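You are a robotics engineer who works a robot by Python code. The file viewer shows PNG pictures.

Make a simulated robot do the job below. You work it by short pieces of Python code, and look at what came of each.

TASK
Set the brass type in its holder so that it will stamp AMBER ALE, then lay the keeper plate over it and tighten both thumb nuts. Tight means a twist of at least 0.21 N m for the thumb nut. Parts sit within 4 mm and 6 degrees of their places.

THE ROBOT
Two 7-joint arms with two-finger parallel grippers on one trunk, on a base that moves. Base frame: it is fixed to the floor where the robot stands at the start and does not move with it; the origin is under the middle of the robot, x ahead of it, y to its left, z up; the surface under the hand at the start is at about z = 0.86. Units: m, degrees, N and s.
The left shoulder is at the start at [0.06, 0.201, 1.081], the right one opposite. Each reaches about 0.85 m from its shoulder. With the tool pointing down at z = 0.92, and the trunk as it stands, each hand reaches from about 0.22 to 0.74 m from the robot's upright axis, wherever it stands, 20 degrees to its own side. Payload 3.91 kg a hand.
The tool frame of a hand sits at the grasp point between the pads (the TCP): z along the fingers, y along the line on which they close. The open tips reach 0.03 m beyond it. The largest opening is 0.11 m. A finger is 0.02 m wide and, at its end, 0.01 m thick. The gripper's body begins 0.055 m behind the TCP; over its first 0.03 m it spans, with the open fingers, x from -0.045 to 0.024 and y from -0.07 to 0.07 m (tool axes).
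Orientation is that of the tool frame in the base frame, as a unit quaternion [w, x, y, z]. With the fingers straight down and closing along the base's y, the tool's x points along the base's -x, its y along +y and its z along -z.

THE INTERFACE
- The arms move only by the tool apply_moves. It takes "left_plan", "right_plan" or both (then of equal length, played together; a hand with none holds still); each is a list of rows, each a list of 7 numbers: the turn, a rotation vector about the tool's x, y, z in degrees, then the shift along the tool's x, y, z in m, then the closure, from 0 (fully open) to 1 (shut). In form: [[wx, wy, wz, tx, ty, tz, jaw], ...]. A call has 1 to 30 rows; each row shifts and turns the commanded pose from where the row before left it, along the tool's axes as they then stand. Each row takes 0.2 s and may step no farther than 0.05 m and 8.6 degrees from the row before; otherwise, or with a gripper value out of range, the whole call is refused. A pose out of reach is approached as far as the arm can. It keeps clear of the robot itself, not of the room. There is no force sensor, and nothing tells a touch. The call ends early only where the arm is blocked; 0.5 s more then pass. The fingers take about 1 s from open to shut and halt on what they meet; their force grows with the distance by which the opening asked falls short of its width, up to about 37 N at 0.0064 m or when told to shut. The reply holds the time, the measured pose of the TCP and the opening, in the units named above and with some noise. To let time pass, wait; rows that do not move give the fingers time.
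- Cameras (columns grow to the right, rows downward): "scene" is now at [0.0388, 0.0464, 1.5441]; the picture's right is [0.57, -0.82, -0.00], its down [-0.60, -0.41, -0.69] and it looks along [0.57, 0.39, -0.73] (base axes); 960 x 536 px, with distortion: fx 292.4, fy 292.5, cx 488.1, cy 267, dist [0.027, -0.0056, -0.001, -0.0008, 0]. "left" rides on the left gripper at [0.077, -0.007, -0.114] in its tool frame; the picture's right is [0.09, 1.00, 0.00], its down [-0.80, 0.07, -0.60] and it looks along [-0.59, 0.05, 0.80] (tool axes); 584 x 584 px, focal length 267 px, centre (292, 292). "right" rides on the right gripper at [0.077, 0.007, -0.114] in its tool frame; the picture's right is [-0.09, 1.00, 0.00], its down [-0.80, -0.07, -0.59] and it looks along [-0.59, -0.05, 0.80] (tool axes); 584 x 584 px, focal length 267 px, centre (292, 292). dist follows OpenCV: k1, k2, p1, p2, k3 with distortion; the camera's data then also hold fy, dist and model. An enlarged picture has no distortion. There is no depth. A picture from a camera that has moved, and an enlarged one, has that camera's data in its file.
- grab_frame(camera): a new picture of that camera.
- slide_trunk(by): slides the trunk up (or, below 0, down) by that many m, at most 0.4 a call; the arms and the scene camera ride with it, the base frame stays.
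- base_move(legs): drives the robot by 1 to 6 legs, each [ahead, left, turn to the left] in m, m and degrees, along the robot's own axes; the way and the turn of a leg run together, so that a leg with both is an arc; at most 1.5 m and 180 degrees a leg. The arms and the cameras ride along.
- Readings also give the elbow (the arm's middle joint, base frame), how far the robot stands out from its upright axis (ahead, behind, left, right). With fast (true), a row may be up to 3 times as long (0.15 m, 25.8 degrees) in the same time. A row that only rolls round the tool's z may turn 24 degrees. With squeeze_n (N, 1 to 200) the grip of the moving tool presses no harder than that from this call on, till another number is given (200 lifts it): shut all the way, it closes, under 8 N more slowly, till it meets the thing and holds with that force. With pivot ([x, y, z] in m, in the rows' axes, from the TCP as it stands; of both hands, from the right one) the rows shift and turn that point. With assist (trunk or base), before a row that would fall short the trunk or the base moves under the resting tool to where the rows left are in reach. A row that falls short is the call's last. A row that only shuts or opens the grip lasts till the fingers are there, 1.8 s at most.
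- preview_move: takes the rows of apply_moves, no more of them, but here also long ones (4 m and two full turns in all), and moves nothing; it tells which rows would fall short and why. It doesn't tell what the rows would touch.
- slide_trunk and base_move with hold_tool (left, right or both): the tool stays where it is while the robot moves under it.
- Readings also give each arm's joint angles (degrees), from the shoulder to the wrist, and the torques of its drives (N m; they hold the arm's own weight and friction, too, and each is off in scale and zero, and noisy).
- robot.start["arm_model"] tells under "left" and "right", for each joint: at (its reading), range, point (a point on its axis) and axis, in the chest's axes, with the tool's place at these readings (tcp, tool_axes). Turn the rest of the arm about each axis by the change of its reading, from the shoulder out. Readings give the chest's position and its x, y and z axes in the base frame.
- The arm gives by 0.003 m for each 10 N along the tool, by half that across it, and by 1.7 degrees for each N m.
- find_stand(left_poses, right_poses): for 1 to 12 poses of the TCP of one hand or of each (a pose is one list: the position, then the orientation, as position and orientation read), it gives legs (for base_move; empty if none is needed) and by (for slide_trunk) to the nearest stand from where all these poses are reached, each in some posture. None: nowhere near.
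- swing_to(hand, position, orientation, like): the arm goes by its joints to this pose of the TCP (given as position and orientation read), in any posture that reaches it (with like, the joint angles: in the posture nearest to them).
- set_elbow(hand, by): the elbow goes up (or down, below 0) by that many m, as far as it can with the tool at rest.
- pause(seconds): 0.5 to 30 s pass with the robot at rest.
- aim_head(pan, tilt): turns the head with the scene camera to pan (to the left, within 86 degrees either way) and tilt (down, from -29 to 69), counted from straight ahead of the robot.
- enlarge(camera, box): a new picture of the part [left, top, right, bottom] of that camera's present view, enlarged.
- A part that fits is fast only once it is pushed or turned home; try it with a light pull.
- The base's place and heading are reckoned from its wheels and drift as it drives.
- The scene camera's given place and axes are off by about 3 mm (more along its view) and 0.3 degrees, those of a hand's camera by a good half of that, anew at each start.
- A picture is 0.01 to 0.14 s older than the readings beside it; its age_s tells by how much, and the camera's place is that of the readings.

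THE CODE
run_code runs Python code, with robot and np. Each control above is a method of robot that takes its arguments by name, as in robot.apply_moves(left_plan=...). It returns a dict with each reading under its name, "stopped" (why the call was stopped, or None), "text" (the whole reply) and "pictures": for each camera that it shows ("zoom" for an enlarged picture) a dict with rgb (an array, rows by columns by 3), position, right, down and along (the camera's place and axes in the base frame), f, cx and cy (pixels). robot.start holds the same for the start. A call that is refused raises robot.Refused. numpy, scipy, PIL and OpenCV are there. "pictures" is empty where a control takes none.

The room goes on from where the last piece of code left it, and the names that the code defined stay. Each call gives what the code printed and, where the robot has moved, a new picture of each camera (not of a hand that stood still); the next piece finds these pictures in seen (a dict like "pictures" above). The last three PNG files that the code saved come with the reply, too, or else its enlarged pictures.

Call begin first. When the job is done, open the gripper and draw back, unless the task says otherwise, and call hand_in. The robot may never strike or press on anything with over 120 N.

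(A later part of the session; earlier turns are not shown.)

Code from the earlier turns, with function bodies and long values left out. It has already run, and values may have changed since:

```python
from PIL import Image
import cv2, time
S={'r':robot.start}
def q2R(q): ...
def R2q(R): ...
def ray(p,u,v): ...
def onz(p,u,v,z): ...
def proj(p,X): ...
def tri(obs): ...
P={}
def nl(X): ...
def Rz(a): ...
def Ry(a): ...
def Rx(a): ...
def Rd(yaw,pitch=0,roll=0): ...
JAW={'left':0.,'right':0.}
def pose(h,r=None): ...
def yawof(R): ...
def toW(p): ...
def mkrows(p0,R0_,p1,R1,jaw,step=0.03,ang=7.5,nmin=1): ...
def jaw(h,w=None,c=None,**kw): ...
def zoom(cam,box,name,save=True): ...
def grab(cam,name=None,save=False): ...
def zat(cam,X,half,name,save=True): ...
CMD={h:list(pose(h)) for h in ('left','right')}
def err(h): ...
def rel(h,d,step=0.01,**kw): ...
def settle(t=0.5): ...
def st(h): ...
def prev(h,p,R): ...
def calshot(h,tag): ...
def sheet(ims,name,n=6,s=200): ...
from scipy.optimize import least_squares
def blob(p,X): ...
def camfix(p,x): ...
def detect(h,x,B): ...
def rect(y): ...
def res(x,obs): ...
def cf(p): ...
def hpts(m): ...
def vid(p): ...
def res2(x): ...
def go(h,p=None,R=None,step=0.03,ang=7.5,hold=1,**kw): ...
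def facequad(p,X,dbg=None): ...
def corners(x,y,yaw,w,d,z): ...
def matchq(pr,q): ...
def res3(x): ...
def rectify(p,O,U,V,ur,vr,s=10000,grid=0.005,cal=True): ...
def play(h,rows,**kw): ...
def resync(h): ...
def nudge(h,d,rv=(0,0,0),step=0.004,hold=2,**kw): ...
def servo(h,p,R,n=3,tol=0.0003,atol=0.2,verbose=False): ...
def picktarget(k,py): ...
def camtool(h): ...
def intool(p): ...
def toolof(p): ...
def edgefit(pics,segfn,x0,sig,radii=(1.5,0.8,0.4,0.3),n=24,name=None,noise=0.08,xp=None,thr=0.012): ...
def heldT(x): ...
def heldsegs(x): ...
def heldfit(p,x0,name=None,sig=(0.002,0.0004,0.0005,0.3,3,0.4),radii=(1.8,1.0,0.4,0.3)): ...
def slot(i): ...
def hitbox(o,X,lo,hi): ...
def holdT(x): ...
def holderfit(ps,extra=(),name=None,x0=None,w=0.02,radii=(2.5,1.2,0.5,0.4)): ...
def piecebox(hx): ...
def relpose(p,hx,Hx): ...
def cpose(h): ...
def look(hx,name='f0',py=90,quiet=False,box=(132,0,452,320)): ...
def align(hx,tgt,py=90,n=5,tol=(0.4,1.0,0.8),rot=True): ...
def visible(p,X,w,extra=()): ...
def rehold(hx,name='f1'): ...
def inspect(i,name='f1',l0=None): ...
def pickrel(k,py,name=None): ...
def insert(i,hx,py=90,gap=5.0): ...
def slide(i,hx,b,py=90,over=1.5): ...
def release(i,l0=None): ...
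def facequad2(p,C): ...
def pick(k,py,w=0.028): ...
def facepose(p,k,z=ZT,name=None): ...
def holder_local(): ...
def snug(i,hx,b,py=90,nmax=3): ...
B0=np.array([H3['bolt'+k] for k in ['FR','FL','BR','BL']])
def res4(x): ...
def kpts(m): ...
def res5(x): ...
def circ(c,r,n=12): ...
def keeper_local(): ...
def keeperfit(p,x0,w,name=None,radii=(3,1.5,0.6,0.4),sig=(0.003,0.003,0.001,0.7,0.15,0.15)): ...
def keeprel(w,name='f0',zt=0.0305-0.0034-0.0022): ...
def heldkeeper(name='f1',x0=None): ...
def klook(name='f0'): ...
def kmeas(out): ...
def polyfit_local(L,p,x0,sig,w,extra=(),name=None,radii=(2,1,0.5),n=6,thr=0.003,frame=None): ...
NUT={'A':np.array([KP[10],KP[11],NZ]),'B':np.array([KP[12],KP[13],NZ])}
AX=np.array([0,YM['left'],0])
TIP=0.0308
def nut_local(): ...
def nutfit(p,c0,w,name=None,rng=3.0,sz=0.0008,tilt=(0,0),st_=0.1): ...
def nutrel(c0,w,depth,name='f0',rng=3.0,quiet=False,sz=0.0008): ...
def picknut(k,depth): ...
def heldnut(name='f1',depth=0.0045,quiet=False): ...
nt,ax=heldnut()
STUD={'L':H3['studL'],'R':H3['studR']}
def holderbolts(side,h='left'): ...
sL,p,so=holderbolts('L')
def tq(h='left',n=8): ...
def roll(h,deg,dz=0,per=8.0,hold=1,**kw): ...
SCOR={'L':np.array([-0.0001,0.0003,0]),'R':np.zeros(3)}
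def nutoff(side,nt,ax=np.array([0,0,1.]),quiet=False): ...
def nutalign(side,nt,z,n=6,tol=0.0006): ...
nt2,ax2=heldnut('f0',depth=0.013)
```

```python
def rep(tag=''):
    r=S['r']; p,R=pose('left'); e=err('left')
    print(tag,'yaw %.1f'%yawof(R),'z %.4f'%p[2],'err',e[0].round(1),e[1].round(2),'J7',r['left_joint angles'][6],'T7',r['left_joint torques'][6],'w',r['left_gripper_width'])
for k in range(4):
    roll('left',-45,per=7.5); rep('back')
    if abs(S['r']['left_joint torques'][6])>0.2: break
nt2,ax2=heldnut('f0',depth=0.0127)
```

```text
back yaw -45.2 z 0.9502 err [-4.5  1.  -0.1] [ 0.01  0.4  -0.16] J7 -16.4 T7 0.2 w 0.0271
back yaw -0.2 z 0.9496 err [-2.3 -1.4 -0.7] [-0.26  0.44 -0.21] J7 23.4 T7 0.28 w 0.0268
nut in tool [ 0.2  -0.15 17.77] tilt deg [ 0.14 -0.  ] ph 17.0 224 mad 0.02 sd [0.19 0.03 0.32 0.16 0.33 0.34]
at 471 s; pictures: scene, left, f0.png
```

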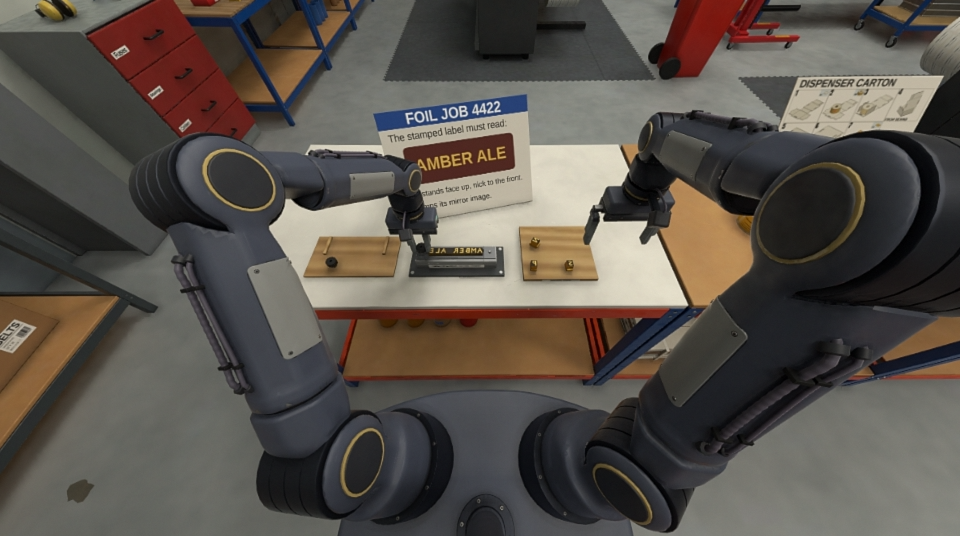

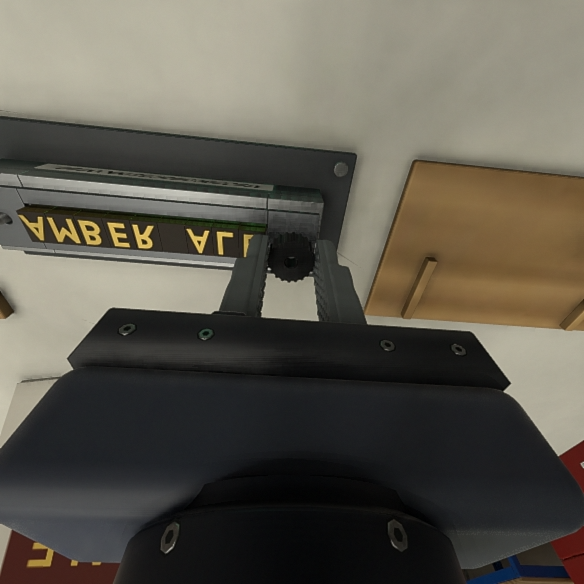

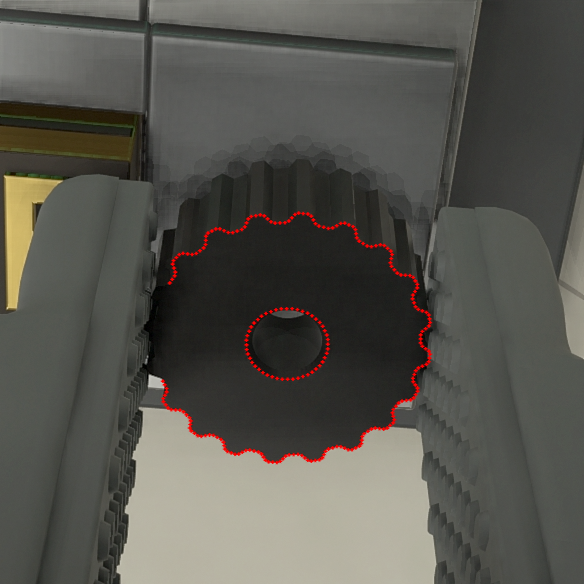

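```python
print('rest',np.round(tq(n=4),3))
for k in range(4):
    roll('left',8,per=4); rep('cw'); heldnut(None,depth=0.0127); print(np.round(tq(n=3),3))
    if abs(S['r']['left_joint torques'][6])>0.25: break
zat('scene',STUD['L'],25,'srow')
```

```text
rest [0.26  0.031]
cw yaw -7.4 z 0.9496 err [-2.4 -1.3 -0.7] [-0.19  0.21  0.65] J7 17.0 T7 0.03 w 0.027
nut in tool [ 0.21 -0.11 17.67] tilt deg [0.34 0.09] ph 16.8 230 mad 0.02 sd [0.2  0.03 0.34 0.16 0.33 0.35]
[-0.04   0.036]
cw yaw -15.5 z 0.9496 err [-2.3 -1.3 -0.7] [-0.16  0.33  0.5 ] J7 9.9 T7 -0.1 w 0.027
nut in tool [ 0.26 -0.11 17.59] tilt deg [0.4  0.06] ph 16.9 236 mad 0.03 sd [0.19 0.04 0.34 0.17 0.35 0.35]
[-0.01   0.041]
cw yaw -23.4 z 0.9495 err [-2.3 -1.1 -0.8] [-0.31  0.27  0.59] J7 2.6 T7 0.04 w 0.027
nut in tool [ 0.22 -0.11 17.68] tilt deg [ 0.39 -0.  ] ph 16.8 233 mad 0.02 sd [0.18 0.06 0.32 0.15 0.33 0.34]
[-0.007  0.029]
cw yaw -31.7 z 0.9495 err [-2.2 -1.1 -0.8] [-0.05  0.3   0.29] J7 -4.6 T7 -0.12 w 0.027
nut in tool [ 0.22 -0.11 17.66] tilt deg [ 0.31 -0.08] ph 16.9 228 mad 0.03 sd [0.18 0.09 0.34 0.17 0.34 0.35]
[-0.017  0.047]
at 482 s; pictures: scene, left, srow.png
```

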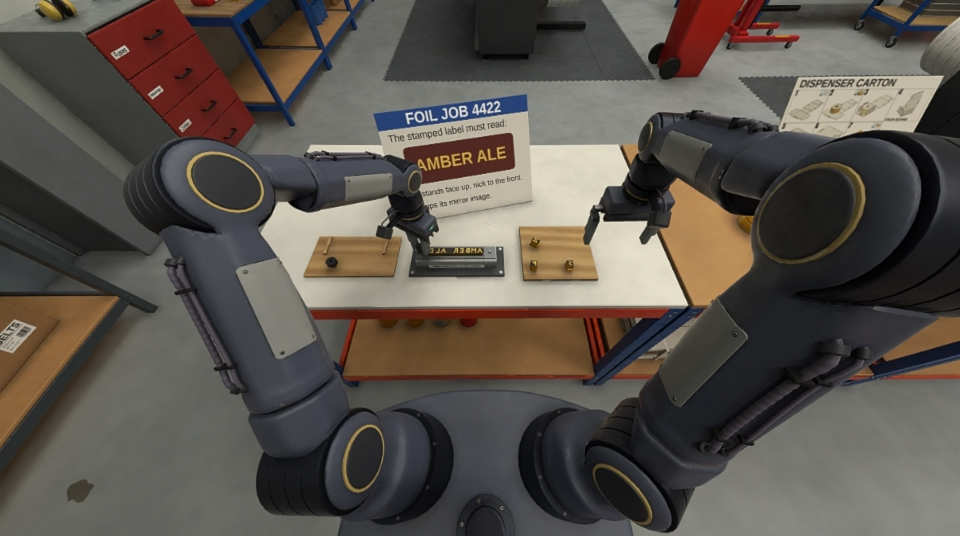

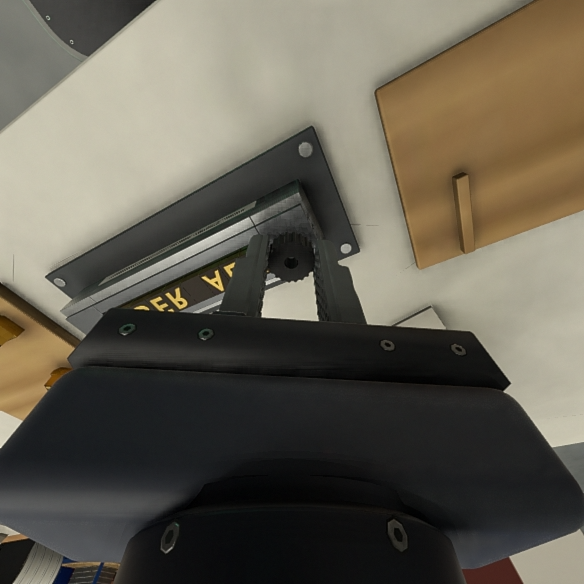

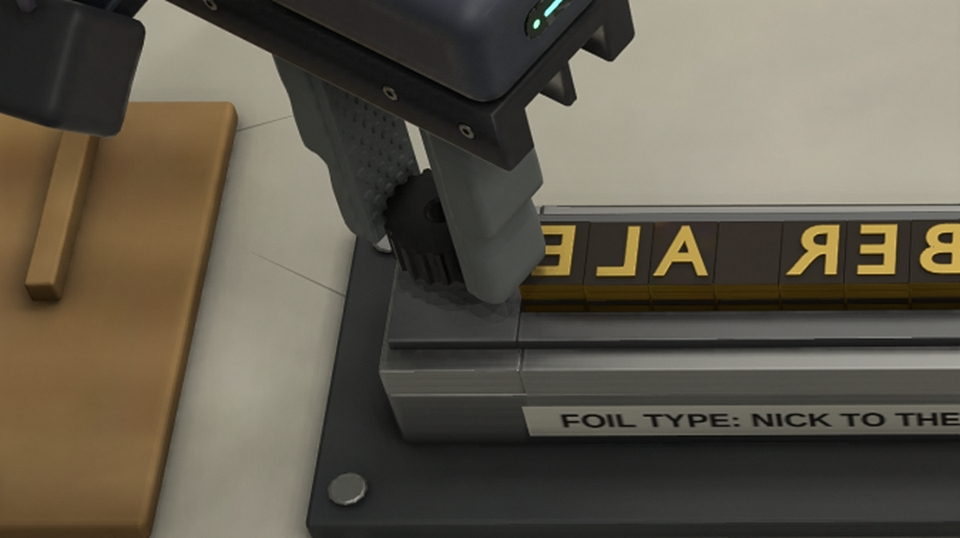

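```python
def rundown(jmin=-150,stepdeg=30,lim=0.13):
    tot=0
    while S['r']['left_joint angles'][6]>jmin+stepdeg*0.5:
        roll('left',stepdeg,dz=0.001*stepdeg/360,per=7.5); tot+=stepdeg; t=S['r']['left_joint torques'][6]
        if t<-0.1:
            t=tq(n=4)[0]
            if t<-lim: rep('resist'); print('torque',round(t,3),'after',tot); return tot,True
    rep('end'); return tot,False
print(rundown()); nt2,ax2=heldnut('f0',depth=0.0127)
print('nut top z',(pose('left')[0][2]+cpose('left')[0][2])/2-nt2[2])
```

```text
end yaw 178.7 z 0.9491 err [-1.3 -0.7 -0.8] [-0.31  0.11  0.75] J7 -141.7 T7 -0.05 w 0.027
(150, False)
nut in tool [ 0.28 -0.02 17.58] tilt deg [ 0.21 -0.28] ph 17.2 234 mad 0.03 sd [0.2  0.03 0.34 0.16 0.35 0.35]
nut top z 0.9316292422247556
at 488 s; pictures: scene, left, f0.png
```

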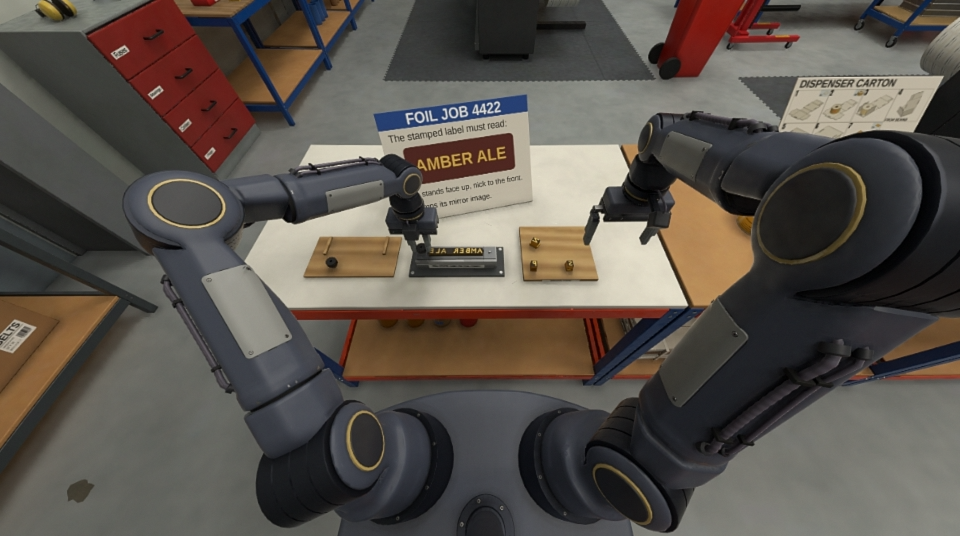

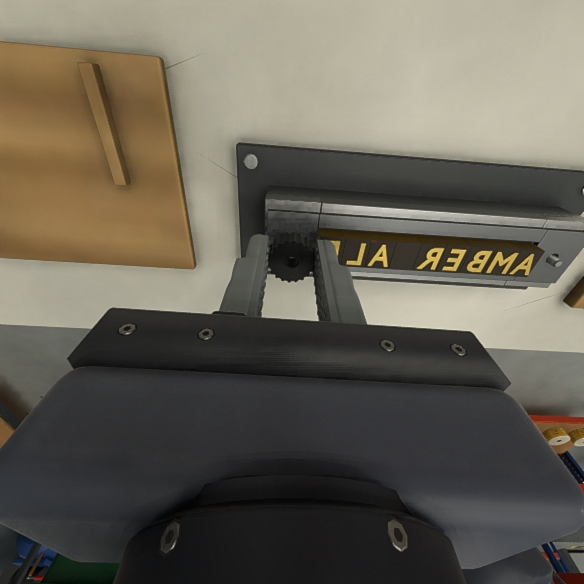

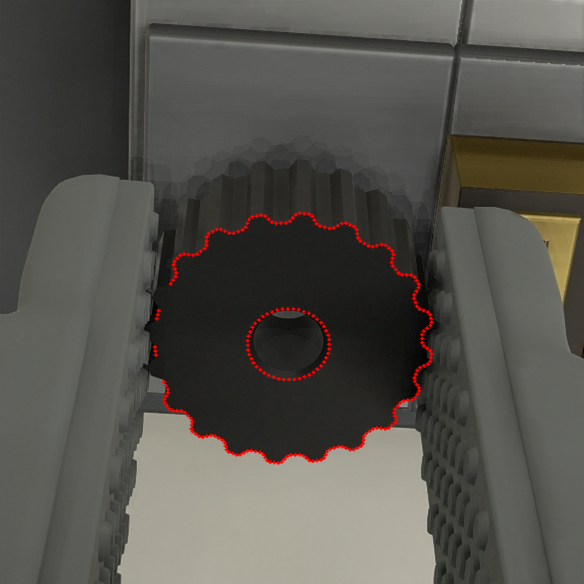

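```python
def regrip(side,ztop,depth=0.0085,back=270,sq=20):
    jaw('left',0.042)
    zt=ztop+TIP-depth; dz=zt-pose('left')[0][2]
    if dz>0.001: nudge('left',[0,0,dz],hold=0)
    roll('left',-back,per=15,hold=2); c=np.r_[STUD[side][:2],ztop]
    for i in range(4):
        d,x,tR=nutrel(c,0.042,depth,'f1',rng=3.0)
        rv=np.degrees(np.cross(-tR[:,2],[0,0,1.]))
        if np.all(np.abs(d)<[0.0006,0.0006,0.001]) and np.abs(rv).max()<0.5: break
        nudge('left',d*(0.9 if i==0 else 0.7),rv if np.abs(rv).max()>0.35 else (0,0,0))
    jaw('left',c=1,squeeze_n=sq); settle(0.5); rep('grip'); return x
x=regrip('L',0.9316); print(rundown()); nt2,ax2=heldnut('f0',depth=0.0085)
print('nut top z',(pose('left')[0][2]+cpose('left')[0][2])/2-nt2[2])
```

```text
nut [0.579  0.2215 0.9314] ph 15.4 263 mad 0.02 sc 0.0107 sdz 0.19 d [-0.74 -2.9  -0.23]
nut [0.5785 0.2229 0.9314] ph 15.5 261 mad 0.02 sc 0.0104 sdz 0.19 d [ 0.91 -0.17 -0.61]
nut [0.5785 0.2229 0.9315] ph 15.5 267 mad 0.02 sc 0.0104 sdz 0.19 d [ 0.86 -0.3  -0.67]
nut [0.5785 0.2209 0.9317] ph 15.5 261 mad 0.02 sc 0.0106 sdz 0.19 d [-0.17 -0.1  -0.06]
grip yaw 88.0 z 0.9529 err [-2.5 -0.2 -0.2] [ 0.18  0.18 -0.01] J7 102.0 T7 0.02 w 0.0268
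end yaw 177.9 z 0.9518 err [-1.9  1.5 -0.5] [ 0.01 -0.06 -0.06] J7 -142.1 T7 0.02 w 0.0268
(270, False)
nut in tool [ 0.08 -0.08 21.51] tilt deg [0.03 0.08] ph 17.7 239 mad 0.03 sd [0.19 0.03 0.34 0.16 0.35 0.35]
nut top z 0.9304444599152264
at 508 s; pictures: scene, left, f1.png, f0.png
```

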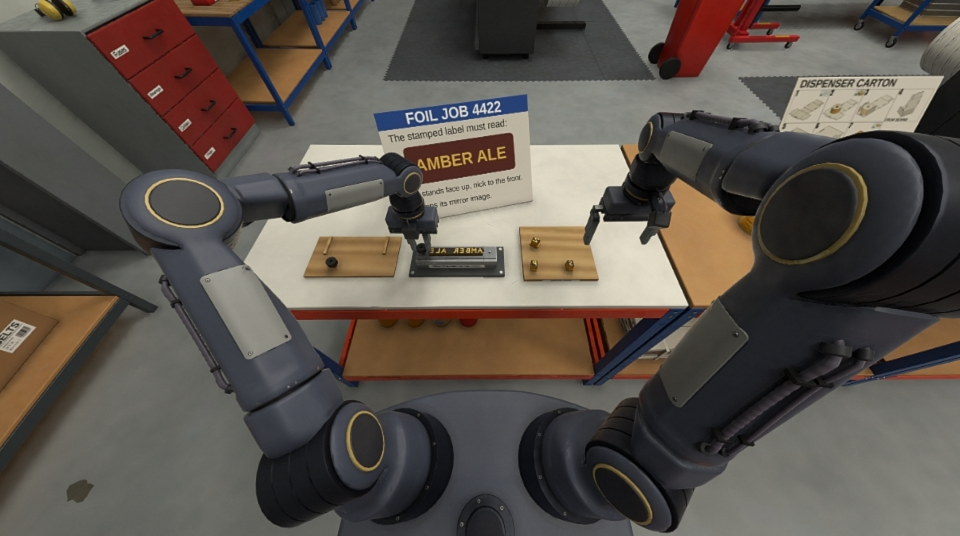

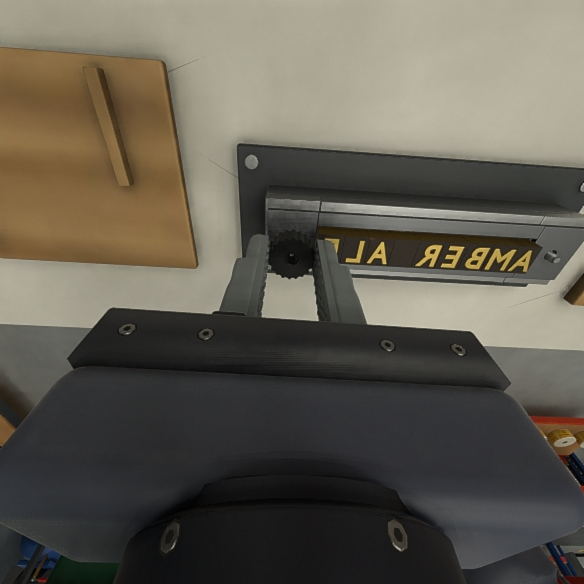

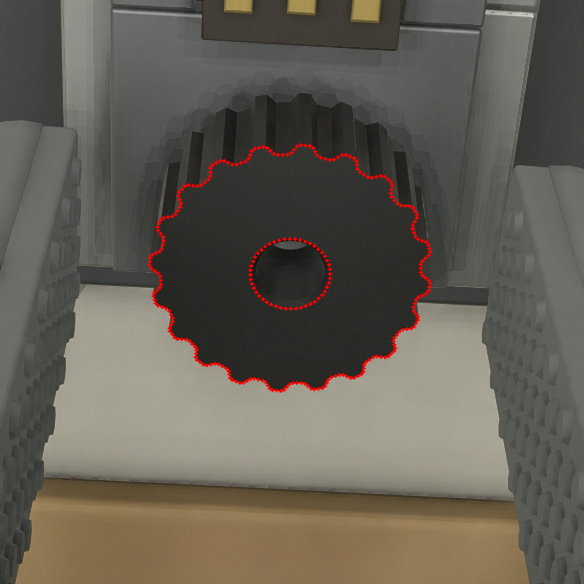

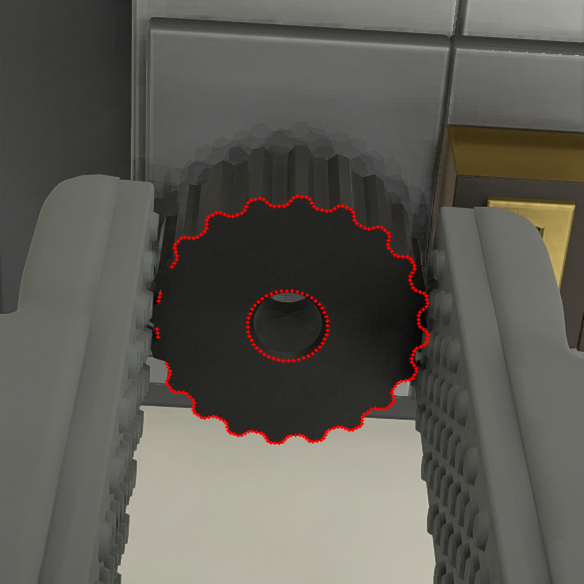

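```python
zt=0.9306
for k in range(6):
    x=regrip('L',zt); tot,res_=rundown(stepdeg=22.5); nt2,ax2=heldnut('f0',depth=0.0085)
    zt=0.5*(x[2]-0.001*tot/360)+0.5*((pose('left')[0][2]+cpose('left')[0][2])/2-nt2[2]); print('stroke',k,tot,res_,'nut top z %.4f'%zt)
    if res_ or zt<0.926: break
zat('scene',STUD['L'],25,'srow')
```

```text
nut [0.5784 0.221  0.9295] ph 15.5 261 mad 0.02 sc 0.0103 sdz 0.19 d [-0.23 -0.14 -1.2 ]
nut [0.5784 0.221  0.9295] ph 15.5 265 mad 0.02 sc 0.0104 sdz 0.19 d [-0.2   0.26 -0.71]
grip yaw 88.0 z 0.9535 err [-2.4 -0.4  1.3] [ 0.27  0.25 -0.01] J7 102.1 T7 0.07 w 0.0263
end yaw 178.2 z 0.9531 err [-1.3  1.2  1.6] [0.03 0.05 0.17] J7 -142.2 T7 -0.02 w 0.0263
nut in tool [ 0.29 -0.03 22.47] tilt deg [0.26 0.04] ph 17.9 228 mad 0.02 sd [0.2  0.03 0.36 0.16 0.35 0.36]
stroke 0 270.0 False nut top z 0.9296
nut [0.5786 0.221  0.9288] ph 15.9 263 mad 0.02 sc 0.0105 sdz 0.19 d [-0.46 -0.45 -0.3 ]
grip yaw 88.3 z 0.9522 err [-2.   0.8  0.7] [-0.08  0.14  0.31] J7 101.6 T7 0.0 w 0.0265
end yaw 178.1 z 0.9524 err [-2.1  1.9  1.7] [-0.07  0.18  0.05] J7 -142.2 T7 0.02 w 0.0266
nut in tool [ 0.6  -0.02 22.66] tilt deg [ 0.46 -0.08] ph 17.9 236 mad 0.03 sd [0.19 0.03 0.35 0.16 0.35 0.35]
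stroke 1 270.0 False nut top z 0.9288
nut [0.5783 0.2217 0.9289] ph 16.0 263 mad 0.02 sc 0.0104 sdz 0.19 d [-0.    0.57 -1.57]
nut [0.579  0.2225 0.93  ] ph 16.1 262 mad 0.02 sc 0.0098 sdz 0.19 d [ 0.06 -0.52  0.34]
grip yaw 88.0 z 0.9514 err [-2.2 -1.4  2.1] [ 0.2   0.34 -0.01] J7 102.2 T7 0.01 w 0.0268
end yaw 178.2 z 0.9496 err [-1.3  1.   1. ] [-0.1  -0.04  0.17] J7 -141.6 T7 -0.04 w 0.0269
nut in tool [ 0.38 -0.07 21.3 ] tilt deg [ 0.05 -0.15] ph 0.2 235 mad 0.03 sd [0.18 0.03 0.33 0.16 0.35 0.35]
stroke 2 270.0 False nut top z 0.9288
nut [0.5785 0.2207 0.9287] ph 16.2 267 mad 0.02 sc 0.0105 sdz 0.19 d [-0.65 -0.5  -1.58]
nut [0.578  0.2213 0.9281] ph 16.2 260 mad 0.02 sc 0.0106 sdz 0.20 d [ 0.58 -0.44  0.51]
grip yaw 88.1 z 0.9495 err [-1.3 -0.2  2.3] [ 0.25 -0.06  0.15] J7 102.3 T7 -0.01 w 0.0268
end yaw 178.2 z 0.9502 err [-2.   2.   3.8] [0.15 0.05 0.17] J7 -141.3 T7 -0.03 w 0.0271
nut in tool [ 1.57 -0.07 22.05] tilt deg [-0.08 -0.37] ph 6.0 227 mad 0.02 sd [0.17 0.03 0.32 0.15 0.34 0.34]
stroke 3 270.0 False nut top z 0.9277
nut [0.5783 0.2223 0.9277] ph 4.4 258 mad 0.02 sc 0.0105 sdz 0.19 d [ 0.59 -0.78  0.31]
nut [0.578  0.2223 0.9283] ph 4.2 263 mad 0.02 sc 0.0103 sdz 0.19 d [-0.02  0.23 -0.62]
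grip yaw 88.1 z 0.9508 err [-2.   0.7  4.1] [0.05 0.22 0.06] J7 102.6 T7 0.04 w 0.0272
resist yaw 65.6 z 0.9503 err [-2.5  0.5  3.7] [0.1  0.42 0.08] J7 83.0 T7 -0.08 w 0.027
torque -0.155 after 22.5
nut in tool [-0.34 -0.06 22.67] tilt deg [ 0.19 -0.13] ph 10.0 227 mad 0.03 sd [0.06 0.19 0.35 0.16 0.36 0.34]
stroke 4 22.5 True nut top z 0.9280
at 607 s; pictures: scene, left, f1.png, f0.png, srow.png
```

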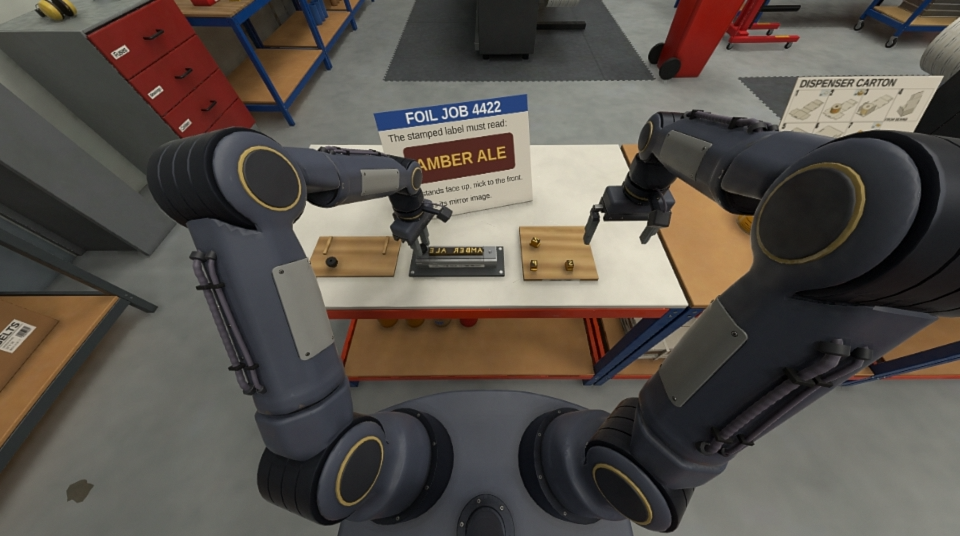

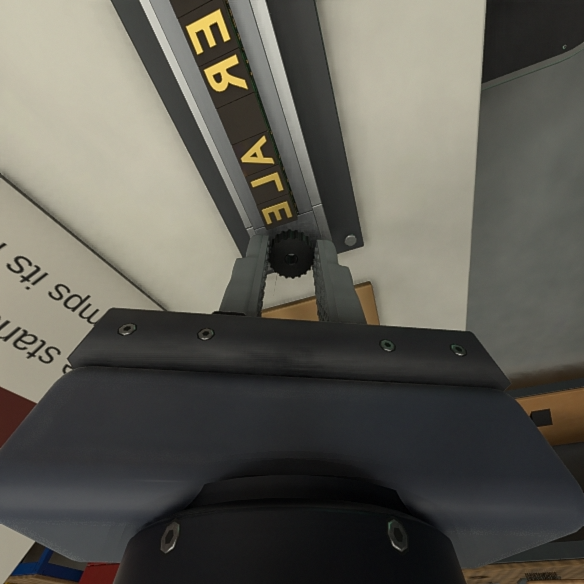

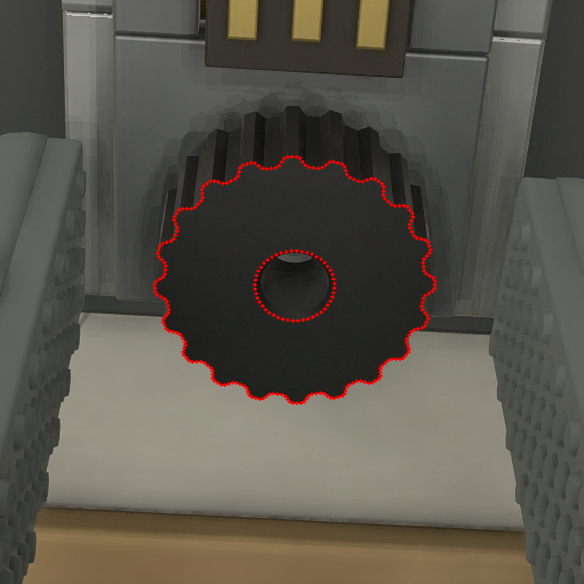

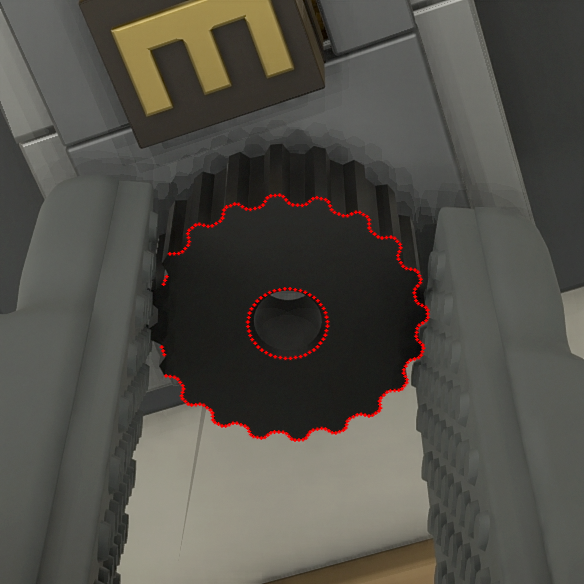

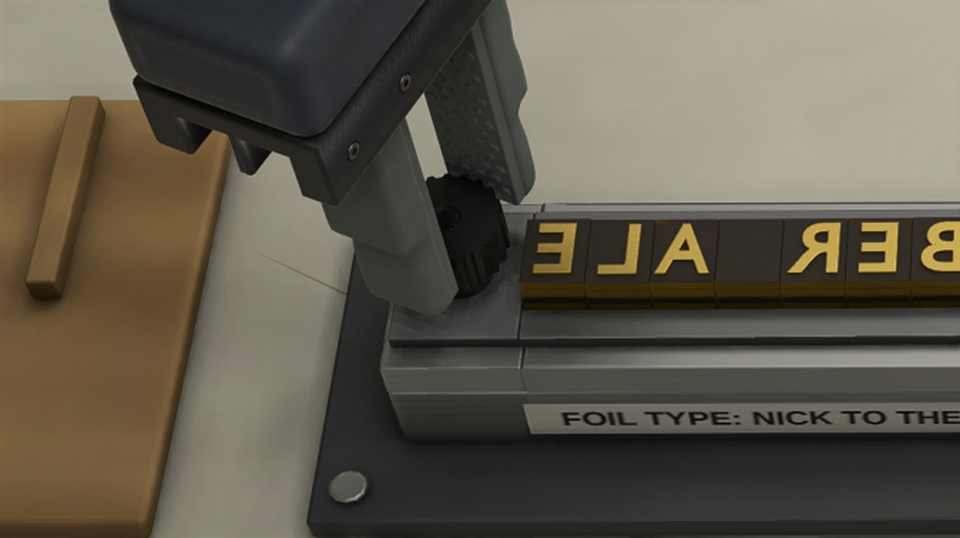

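```python
def nutphase(depth=0.0085):
    p=zoom('left',(243,205,341,303),'hn',save=False); tp,tR=toolof(p)
    x,info=nutfit(p,tp+tR@(AX+[0,0,TIP-depth]),0.0295,'f0',rng=2.0,sz=0.001,st_=0.3); return x[3]%18,(x[3]-yawof(tR))%18
jaw('left',0.042); resync('left')
x=regrip('L',0.928,depth=0.0095,back=22,sq=200)
print('zero',np.round(tq(n=6),3),np.round(nutphase(0.0095),1))
for k in range(14):
    roll('left',3,per=1.5); t0=S['r']['left_joint torques'][6]; t=tq(n=5)
    print(k,'yaw %.1f'%yawof(pose('left')[1]),'T',t0,np.round(t,3),'phase world, tool',np.round(nutphase(0.0095),1),'lag',err('left')[1][2].round(2))
    if t[0]<-0.40: break
```

```text
nut [0.5776 0.221  0.9283] ph 3.6 266 mad 0.02 sc 0.0104 sdz 0.19 d [-0.61  1.03 -1.98]
nut [0.5782 0.2204 0.9277] ph 3.5 260 mad 0.02 sc 0.0103 sdz 0.19 d [0.42 0.17 0.97]
grip yaw 87.4 z 0.9487 err [-1.7 -0.3  0.1] [-0.08 -0.51 -0.16] J7 101.8 T7 0.02 w 0.0267
zero [-0.057  0.033] [3.4 5.8]
0 yaw 84.7 T -0.36 [-0.156  0.069] phase world, tool [0.6 5.8] lag 0.15
1 yaw 81.7 T -0.4 [-0.146  0.055] phase world, tool [15.4  5.8] lag 0.14
2 yaw 78.9 T -0.37 [-0.142  0.056] phase world, tool [12.8  5.9] lag 0.3
3 yaw 75.6 T -0.44 [-0.122  0.079] phase world, tool [9.9 6.1] lag 0.06
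4 yaw 72.7 T -0.34 [-0.132  0.06 ] phase world, tool [6.8 6.1] lag 0.14
5 yaw 69.6 T -0.44 [-0.17  0.07] phase world, tool [4.3 6.5] lag 0.06
6 yaw 66.6 T -0.46 [-0.148  0.026] phase world, tool [1.5 6.8] lag 0.06
7 yaw 63.6 T -0.44 [-0.172  0.072] phase world, tool [16.6  7. ] lag 0.05
8 yaw 60.9 T -0.41 [-0.16   0.079] phase world, tool [14.2  7.4] lag 0.27
9 yaw 57.8 T -0.41 [-0.194  0.056] phase world, tool [11.4  7.6] lag 0.25
10 yaw 54.7 T -0.47 [-0.17   0.066] phase world, tool [8.7 7.8] lag 0.13
11 yaw 51.8 T -0.45 [-0.174  0.056] phase world, tool [5.9 8. ] lag 0.24
12 yaw 48.8 T -0.5 [-0.168  0.057] phase world, tool [3.  8.1] lag 0.25
13 yaw 45.8 T -0.42 [-0.178  0.057] phase world, tool [0.3 8.5] lag 0.26
at 660 s; pictures: scene, left, f1.png, f0.png
```

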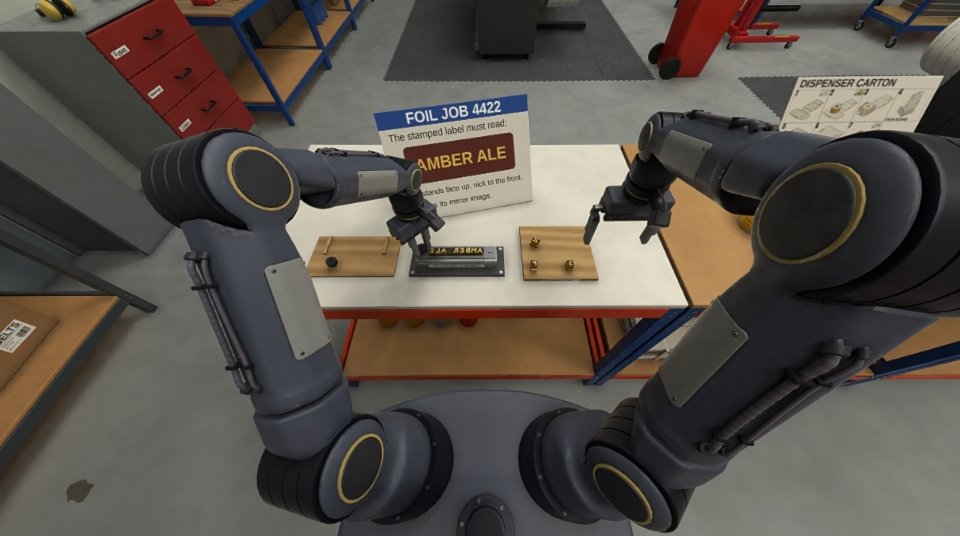

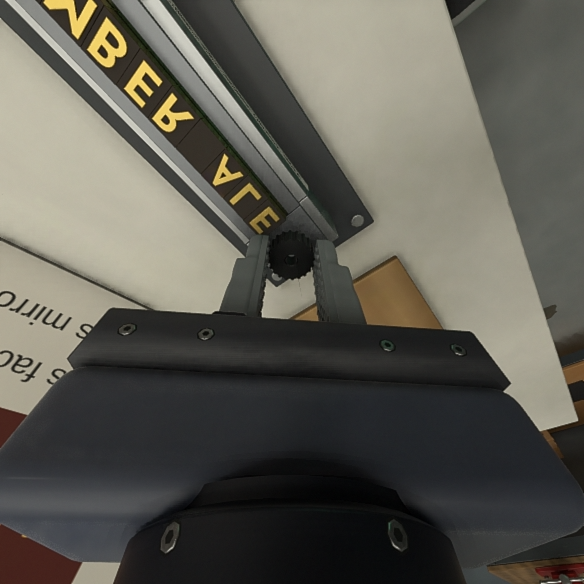

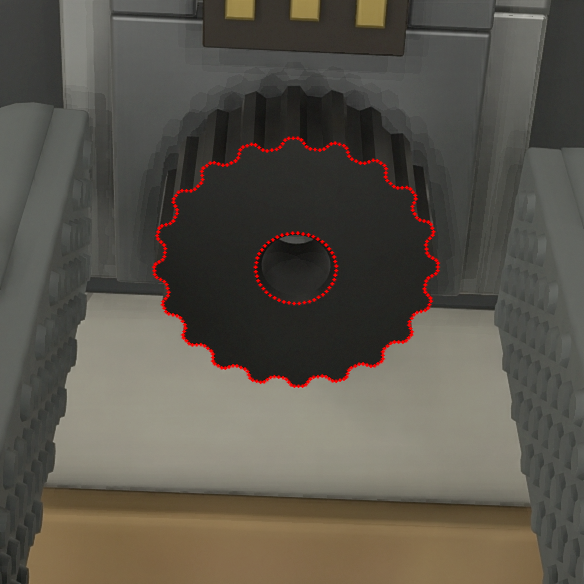

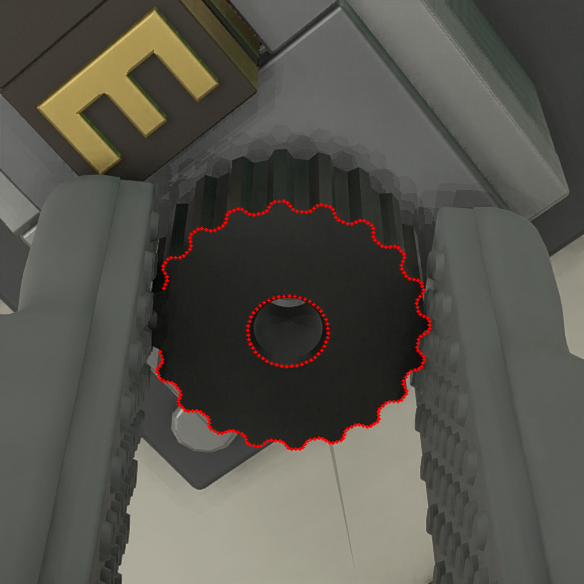

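```python
def step3(n,deg=3,per=1.5,show=True):
    out=[]
    for k in range(n):
        t_=S['r']['time_s']; roll('left',deg,per=per); dt=S['r']['time_s']-t_; v=[S['r']['left_joint torques'][6]]+[settle(0.5)['left_joint torques'][6] for i in range(4)]; out.append(v)
        if show: print(round(dt,1),'yaw %.1f'%yawof(pose('left')[1]),v)
    return np.array(out)
ld=step3(2); print(nutphase(0.0095))
jaw('left',0.042); roll('left',-24); roll('left',3,per=1.5); settle(1.0)
fr=step3(7); print(ld.mean(0),fr.mean(0))
```

```text
0.6 yaw 42.8 [-0.49, -0.26, -0.12, -0.15, -0.12]
0.6 yaw 39.9 [-0.47, -0.25, -0.2, -0.12, -0.15]
(np.float64(13.806727652763763), np.float64(9.942110447858042))
0.9 yaw 57.7 [-0.06, -0.03, 0.02, -0.01, 0.01]
1.0 yaw 54.7 [-0.06, 0.03, 0.04, 0.02, 0.0]
0.9 yaw 51.7 [-0.02, 0.01, 0.02, 0.03, -0.01]
0.8 yaw 48.7 [-0.02, 0.04, 0.03, 0.01, 0.03]
0.7 yaw 45.6 [0.02, 0.06, -0.03, -0.04, 0.01]
0.8 yaw 42.5 [0.05, -0.03, -0.03, -0.01, -0.02]
0.8 yaw 39.5 [0.02, 0.03, 0.01, 0.01, 0.02]
[-0.48  -0.255 -0.16  -0.135 -0.135] [-0.01    0.0157  0.0086  0.0014  0.0057]
at 689 s; pictures: scene, left, f0.png
```

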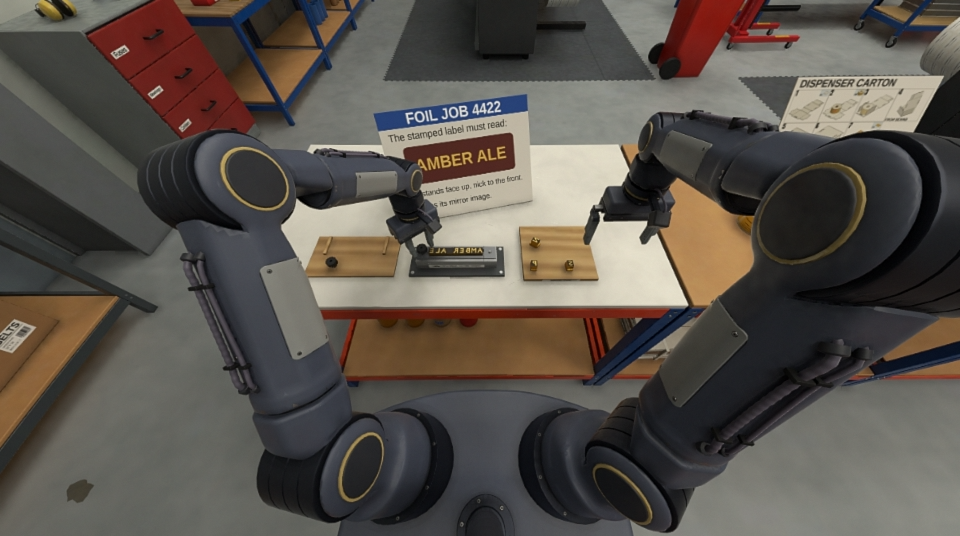

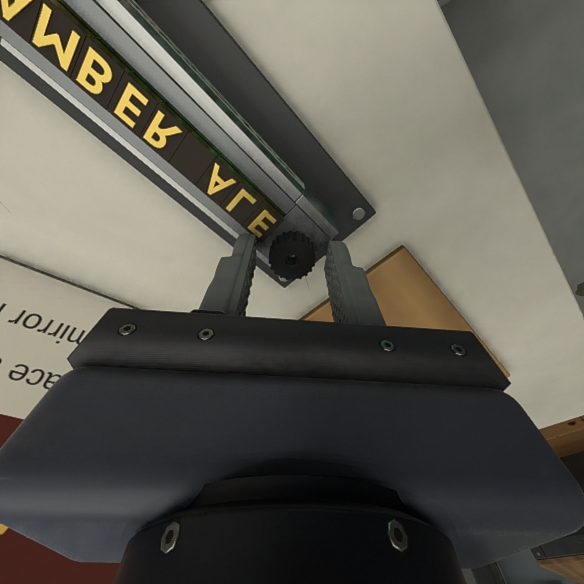

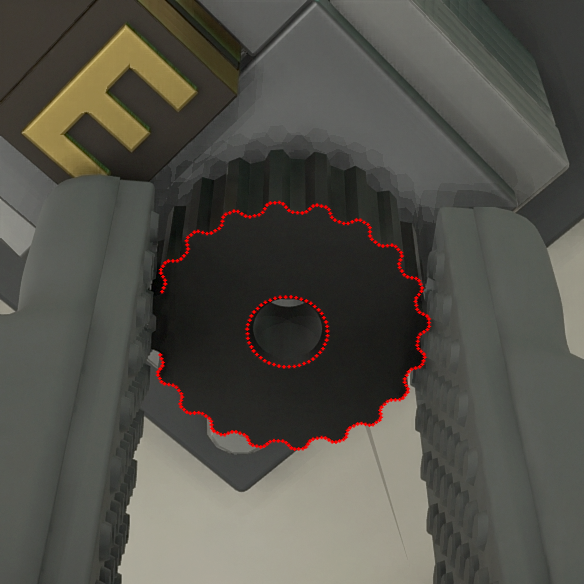

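```python
x=regrip('L',0.928,depth=0.0095,back=50,sq=200); print(np.round(nutphase(0.0095),1))
ph=nutphase(0.0095)[0]; tot=0; slow=0
for k in range(16):
    v=step3(1,deg=4,per=2,show=False)[0]; p2=nutphase(0.0095)[0]; dph=(ph-p2+5)%18-5; ph=p2; tot+=dph
    print(k,'yaw %.1f'%yawof(pose('left')[1]),v,'nut turned %.1f total %.1f'%(dph,tot))
    slow=slow+1 if dph<1.5 else 0
    if slow>=2 or v[0]<-0.65: break
```

```text
nut [0.5783 0.2205 0.9282] ph 13.8 266 mad 0.02 sc 0.0105 sdz 0.19 d [-0.08  0.17 -0.5 ]
grip yaw 89.7 z 0.9495 err [-1.1 -1.2  0.9] [ 0.2  -0.31  0.13] J7 103.6 T7 0.06 w 0.0267
[13.9 14.1]
0 yaw 85.7 [-0.57 -0.3  -0.18 -0.15 -0.15] nut turned 3.5 total 3.5
1 yaw 81.8 [-0.48 -0.31 -0.19 -0.12 -0.07] nut turned 3.5 total 7.0
2 yaw 77.7 [-0.5  -0.39 -0.18 -0.15 -0.21] nut turned 3.5 total 10.6
3 yaw 73.7 [-0.49 -0.31 -0.22 -0.12 -0.14] nut turned 1.3 total 11.9
4 yaw 69.9 [-0.44 -0.29 -0.21 -0.05 -0.07] nut turned 0.8 total 12.7
at 707 s; pictures: scene, left, f1.png, f0.png
```

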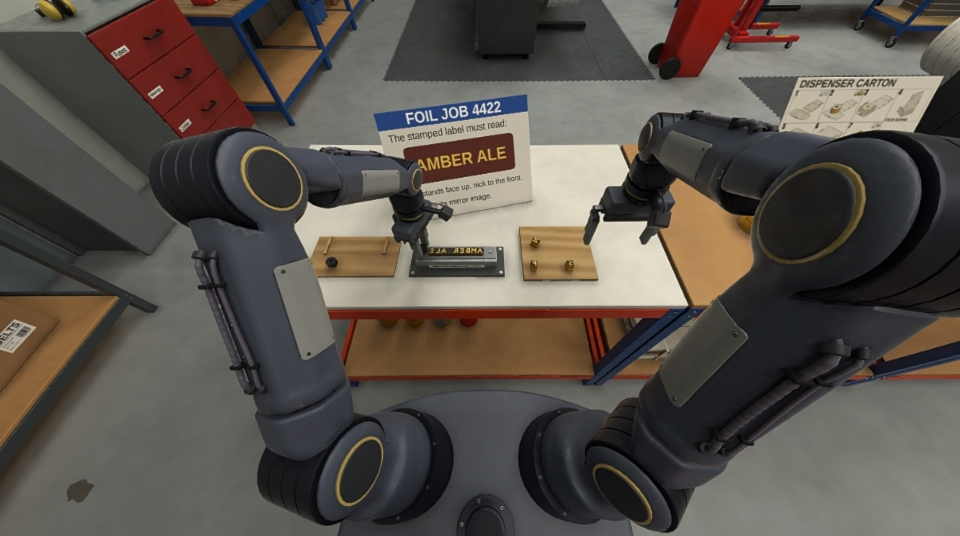

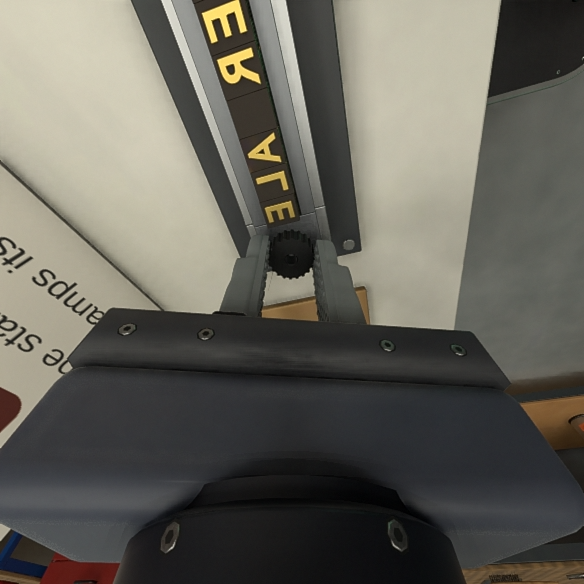

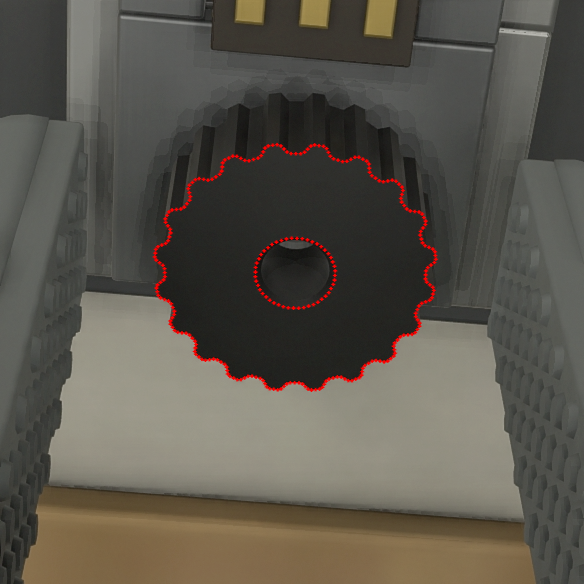

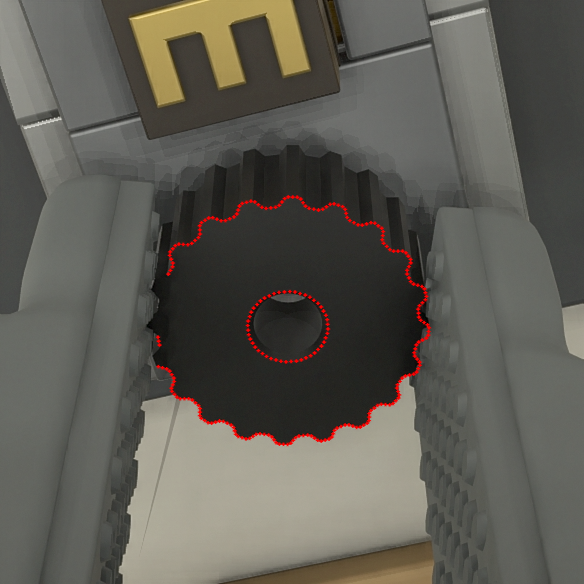

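```python
jaw('left',0.042); nudge('left',[0,0,0.05],step=0.012); resync('left')
go('left',[*NUT['A'][:2],1.0],Rd(-90),hold=0); go('left',[*NUT['A'][:2],0.935],Rd(-90),step=0.012,hold=2); st('left')
d=picknut('A',0.0085)
jaw('left',c=1,squeeze_n=20); settle(0.5); st('left'); nt,ax=heldnut('f0',depth=0.0085)
nudge('left',[0,0,0.03],step=0.006); nt,ax=heldnut(depth=0.0085); st('left')
```

```text
left [0.5655 0.4654 0.934 ] yaw -89.81 err mm [ 0.9 -2.4 -1. ] deg [-0.23 -0.46  0.19] w 0.0418 J [34.1, 38.5, 19.3, 79.8, -35.3, 60.8, -91.8] stop None
nut [0.5652 0.4671 0.8909] ph 14.2 252 mad 0.03 sc 0.0114 sdz 0.22 d [ -1.49   4.02 -18.95]
nut [0.5655 0.4672 0.8919] ph 14.3 259 mad 0.02 sc 0.0110 sdz 0.21 d [ 0.82 -0.16 -8.59]
nut [0.5653 0.4676 0.8913] ph 14.3 258 mad 0.02 sc 0.0112 sdz 0.20 d [0.01 1.24 0.45]
nut [0.5642 0.4673 0.8917] ph 14.3 250 mad 0.02 sc 0.0112 sdz 0.20 d [-0.58 -0.57  0.11]
nut [0.5647 0.4683 0.8917] ph 14.3 251 mad 0.02 sc 0.0112 sdz 0.20 d [0.38 0.69 0.06]
nut [0.5658 0.4685 0.8918] ph 14.2 258 mad 0.02 sc 0.0113 sdz 0.20 d [ 0.38 -0.12  0.15]
left [0.5646 0.4704 0.9133] yaw -89.81 err mm [ 0.8 -2.3 -2.7] deg [-0.28 -0.37  0.35] w 0.0268 J [34.4, 40.1, 18.2, 80.2, -36.4, 58.6, -91.4] stop None
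nut in tool [-0.34 -0.07 22.11] tilt deg [ 0.18 -0.58] ph 13.8 230 mad 0.03 sd [0.04 0.2  0.36 0.15 0.36 0.35]
nut in tool [-0.46 -0.04 22.31] tilt deg [ 0.06 -0.58] ph 13.8 232 mad 0.02 sd [0.03 0.2  0.36 0.15 0.36 0.34]
left [0.5635 0.4723 0.9439] yaw -89.81 err mm [-0.3 -0.4 -2.1] deg [-0.28 -0.37  0.35] w 0.0268 J [34.1, 37.3, 19.1, 79.5, -34.8, 62.2, -92.6] stop None
at 724 s; pictures: scene, left, f0.png, f1.png
```

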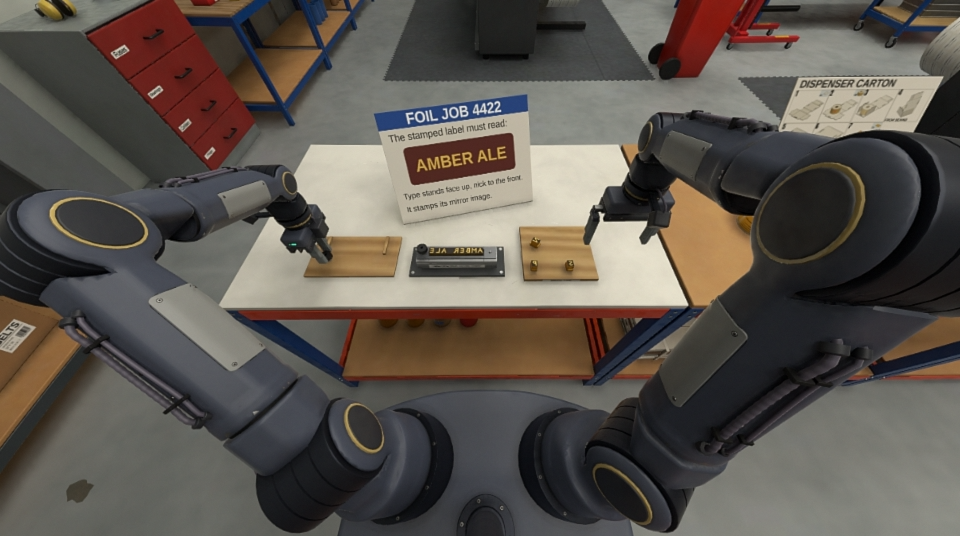

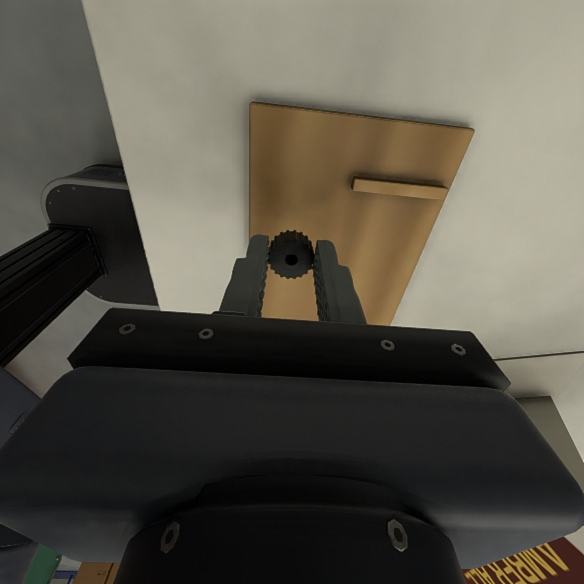

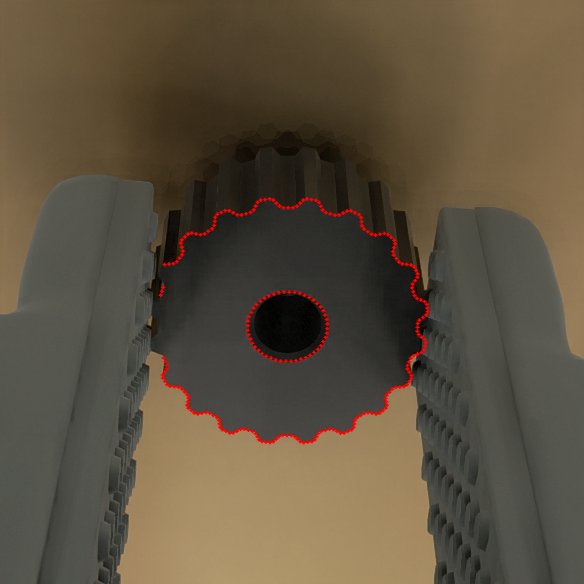

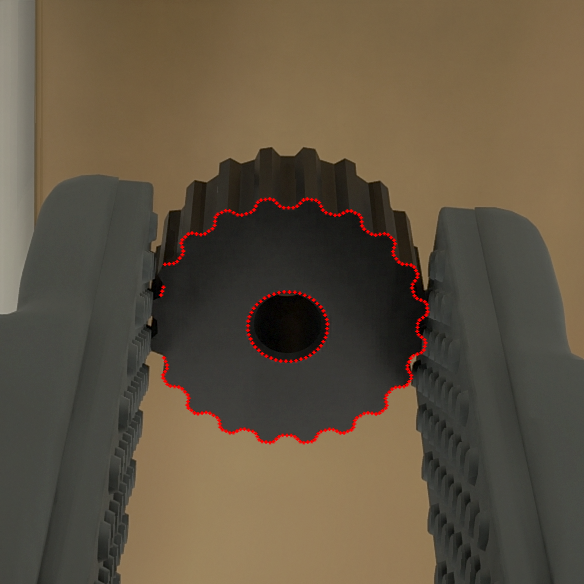

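```python
go('left',[*CMD['left'][0][:2],1.01],None,hold=0)
go('left',[*STUD['R'][:2],1.01],Rd(90),hold=2); st('left')
sR,p,so=holderbolts('R'); print(sR,so.x,so.fun.round(1))
p=zat('left',STUD['R'],49,'n0'); print(proj(cf(p),sR))
im=p['rgb'].copy(); 
for a,b_,_ in circ(sR,0.002,16): cv2.circle(im,tuple(proj(cf(p),a).astype(int)),1,(255,0,0),-1)
Image.fromarray(im).save('n0.png')
```

```text
left [0.5803 0.0423 1.0077] yaw 90.03 err mm [ 2.  -0.8 -2.3] deg [-0.07 -0.48  0.03] w 0.0268 J [-33.3, 50.4, -10.0, 71.7, -11.2, 67.2, 122.0] stop None
[0.5774 0.0417 0.9105] [-0.0009 -0.0014 -0.0003 -0.0358] [ 0.1 -0.1 -0.1  0.1 -0.3 -0.5 -0.3 -0.2]
[298.2627 279.5433]
at 732 s; pictures: scene, left, n0.png
```

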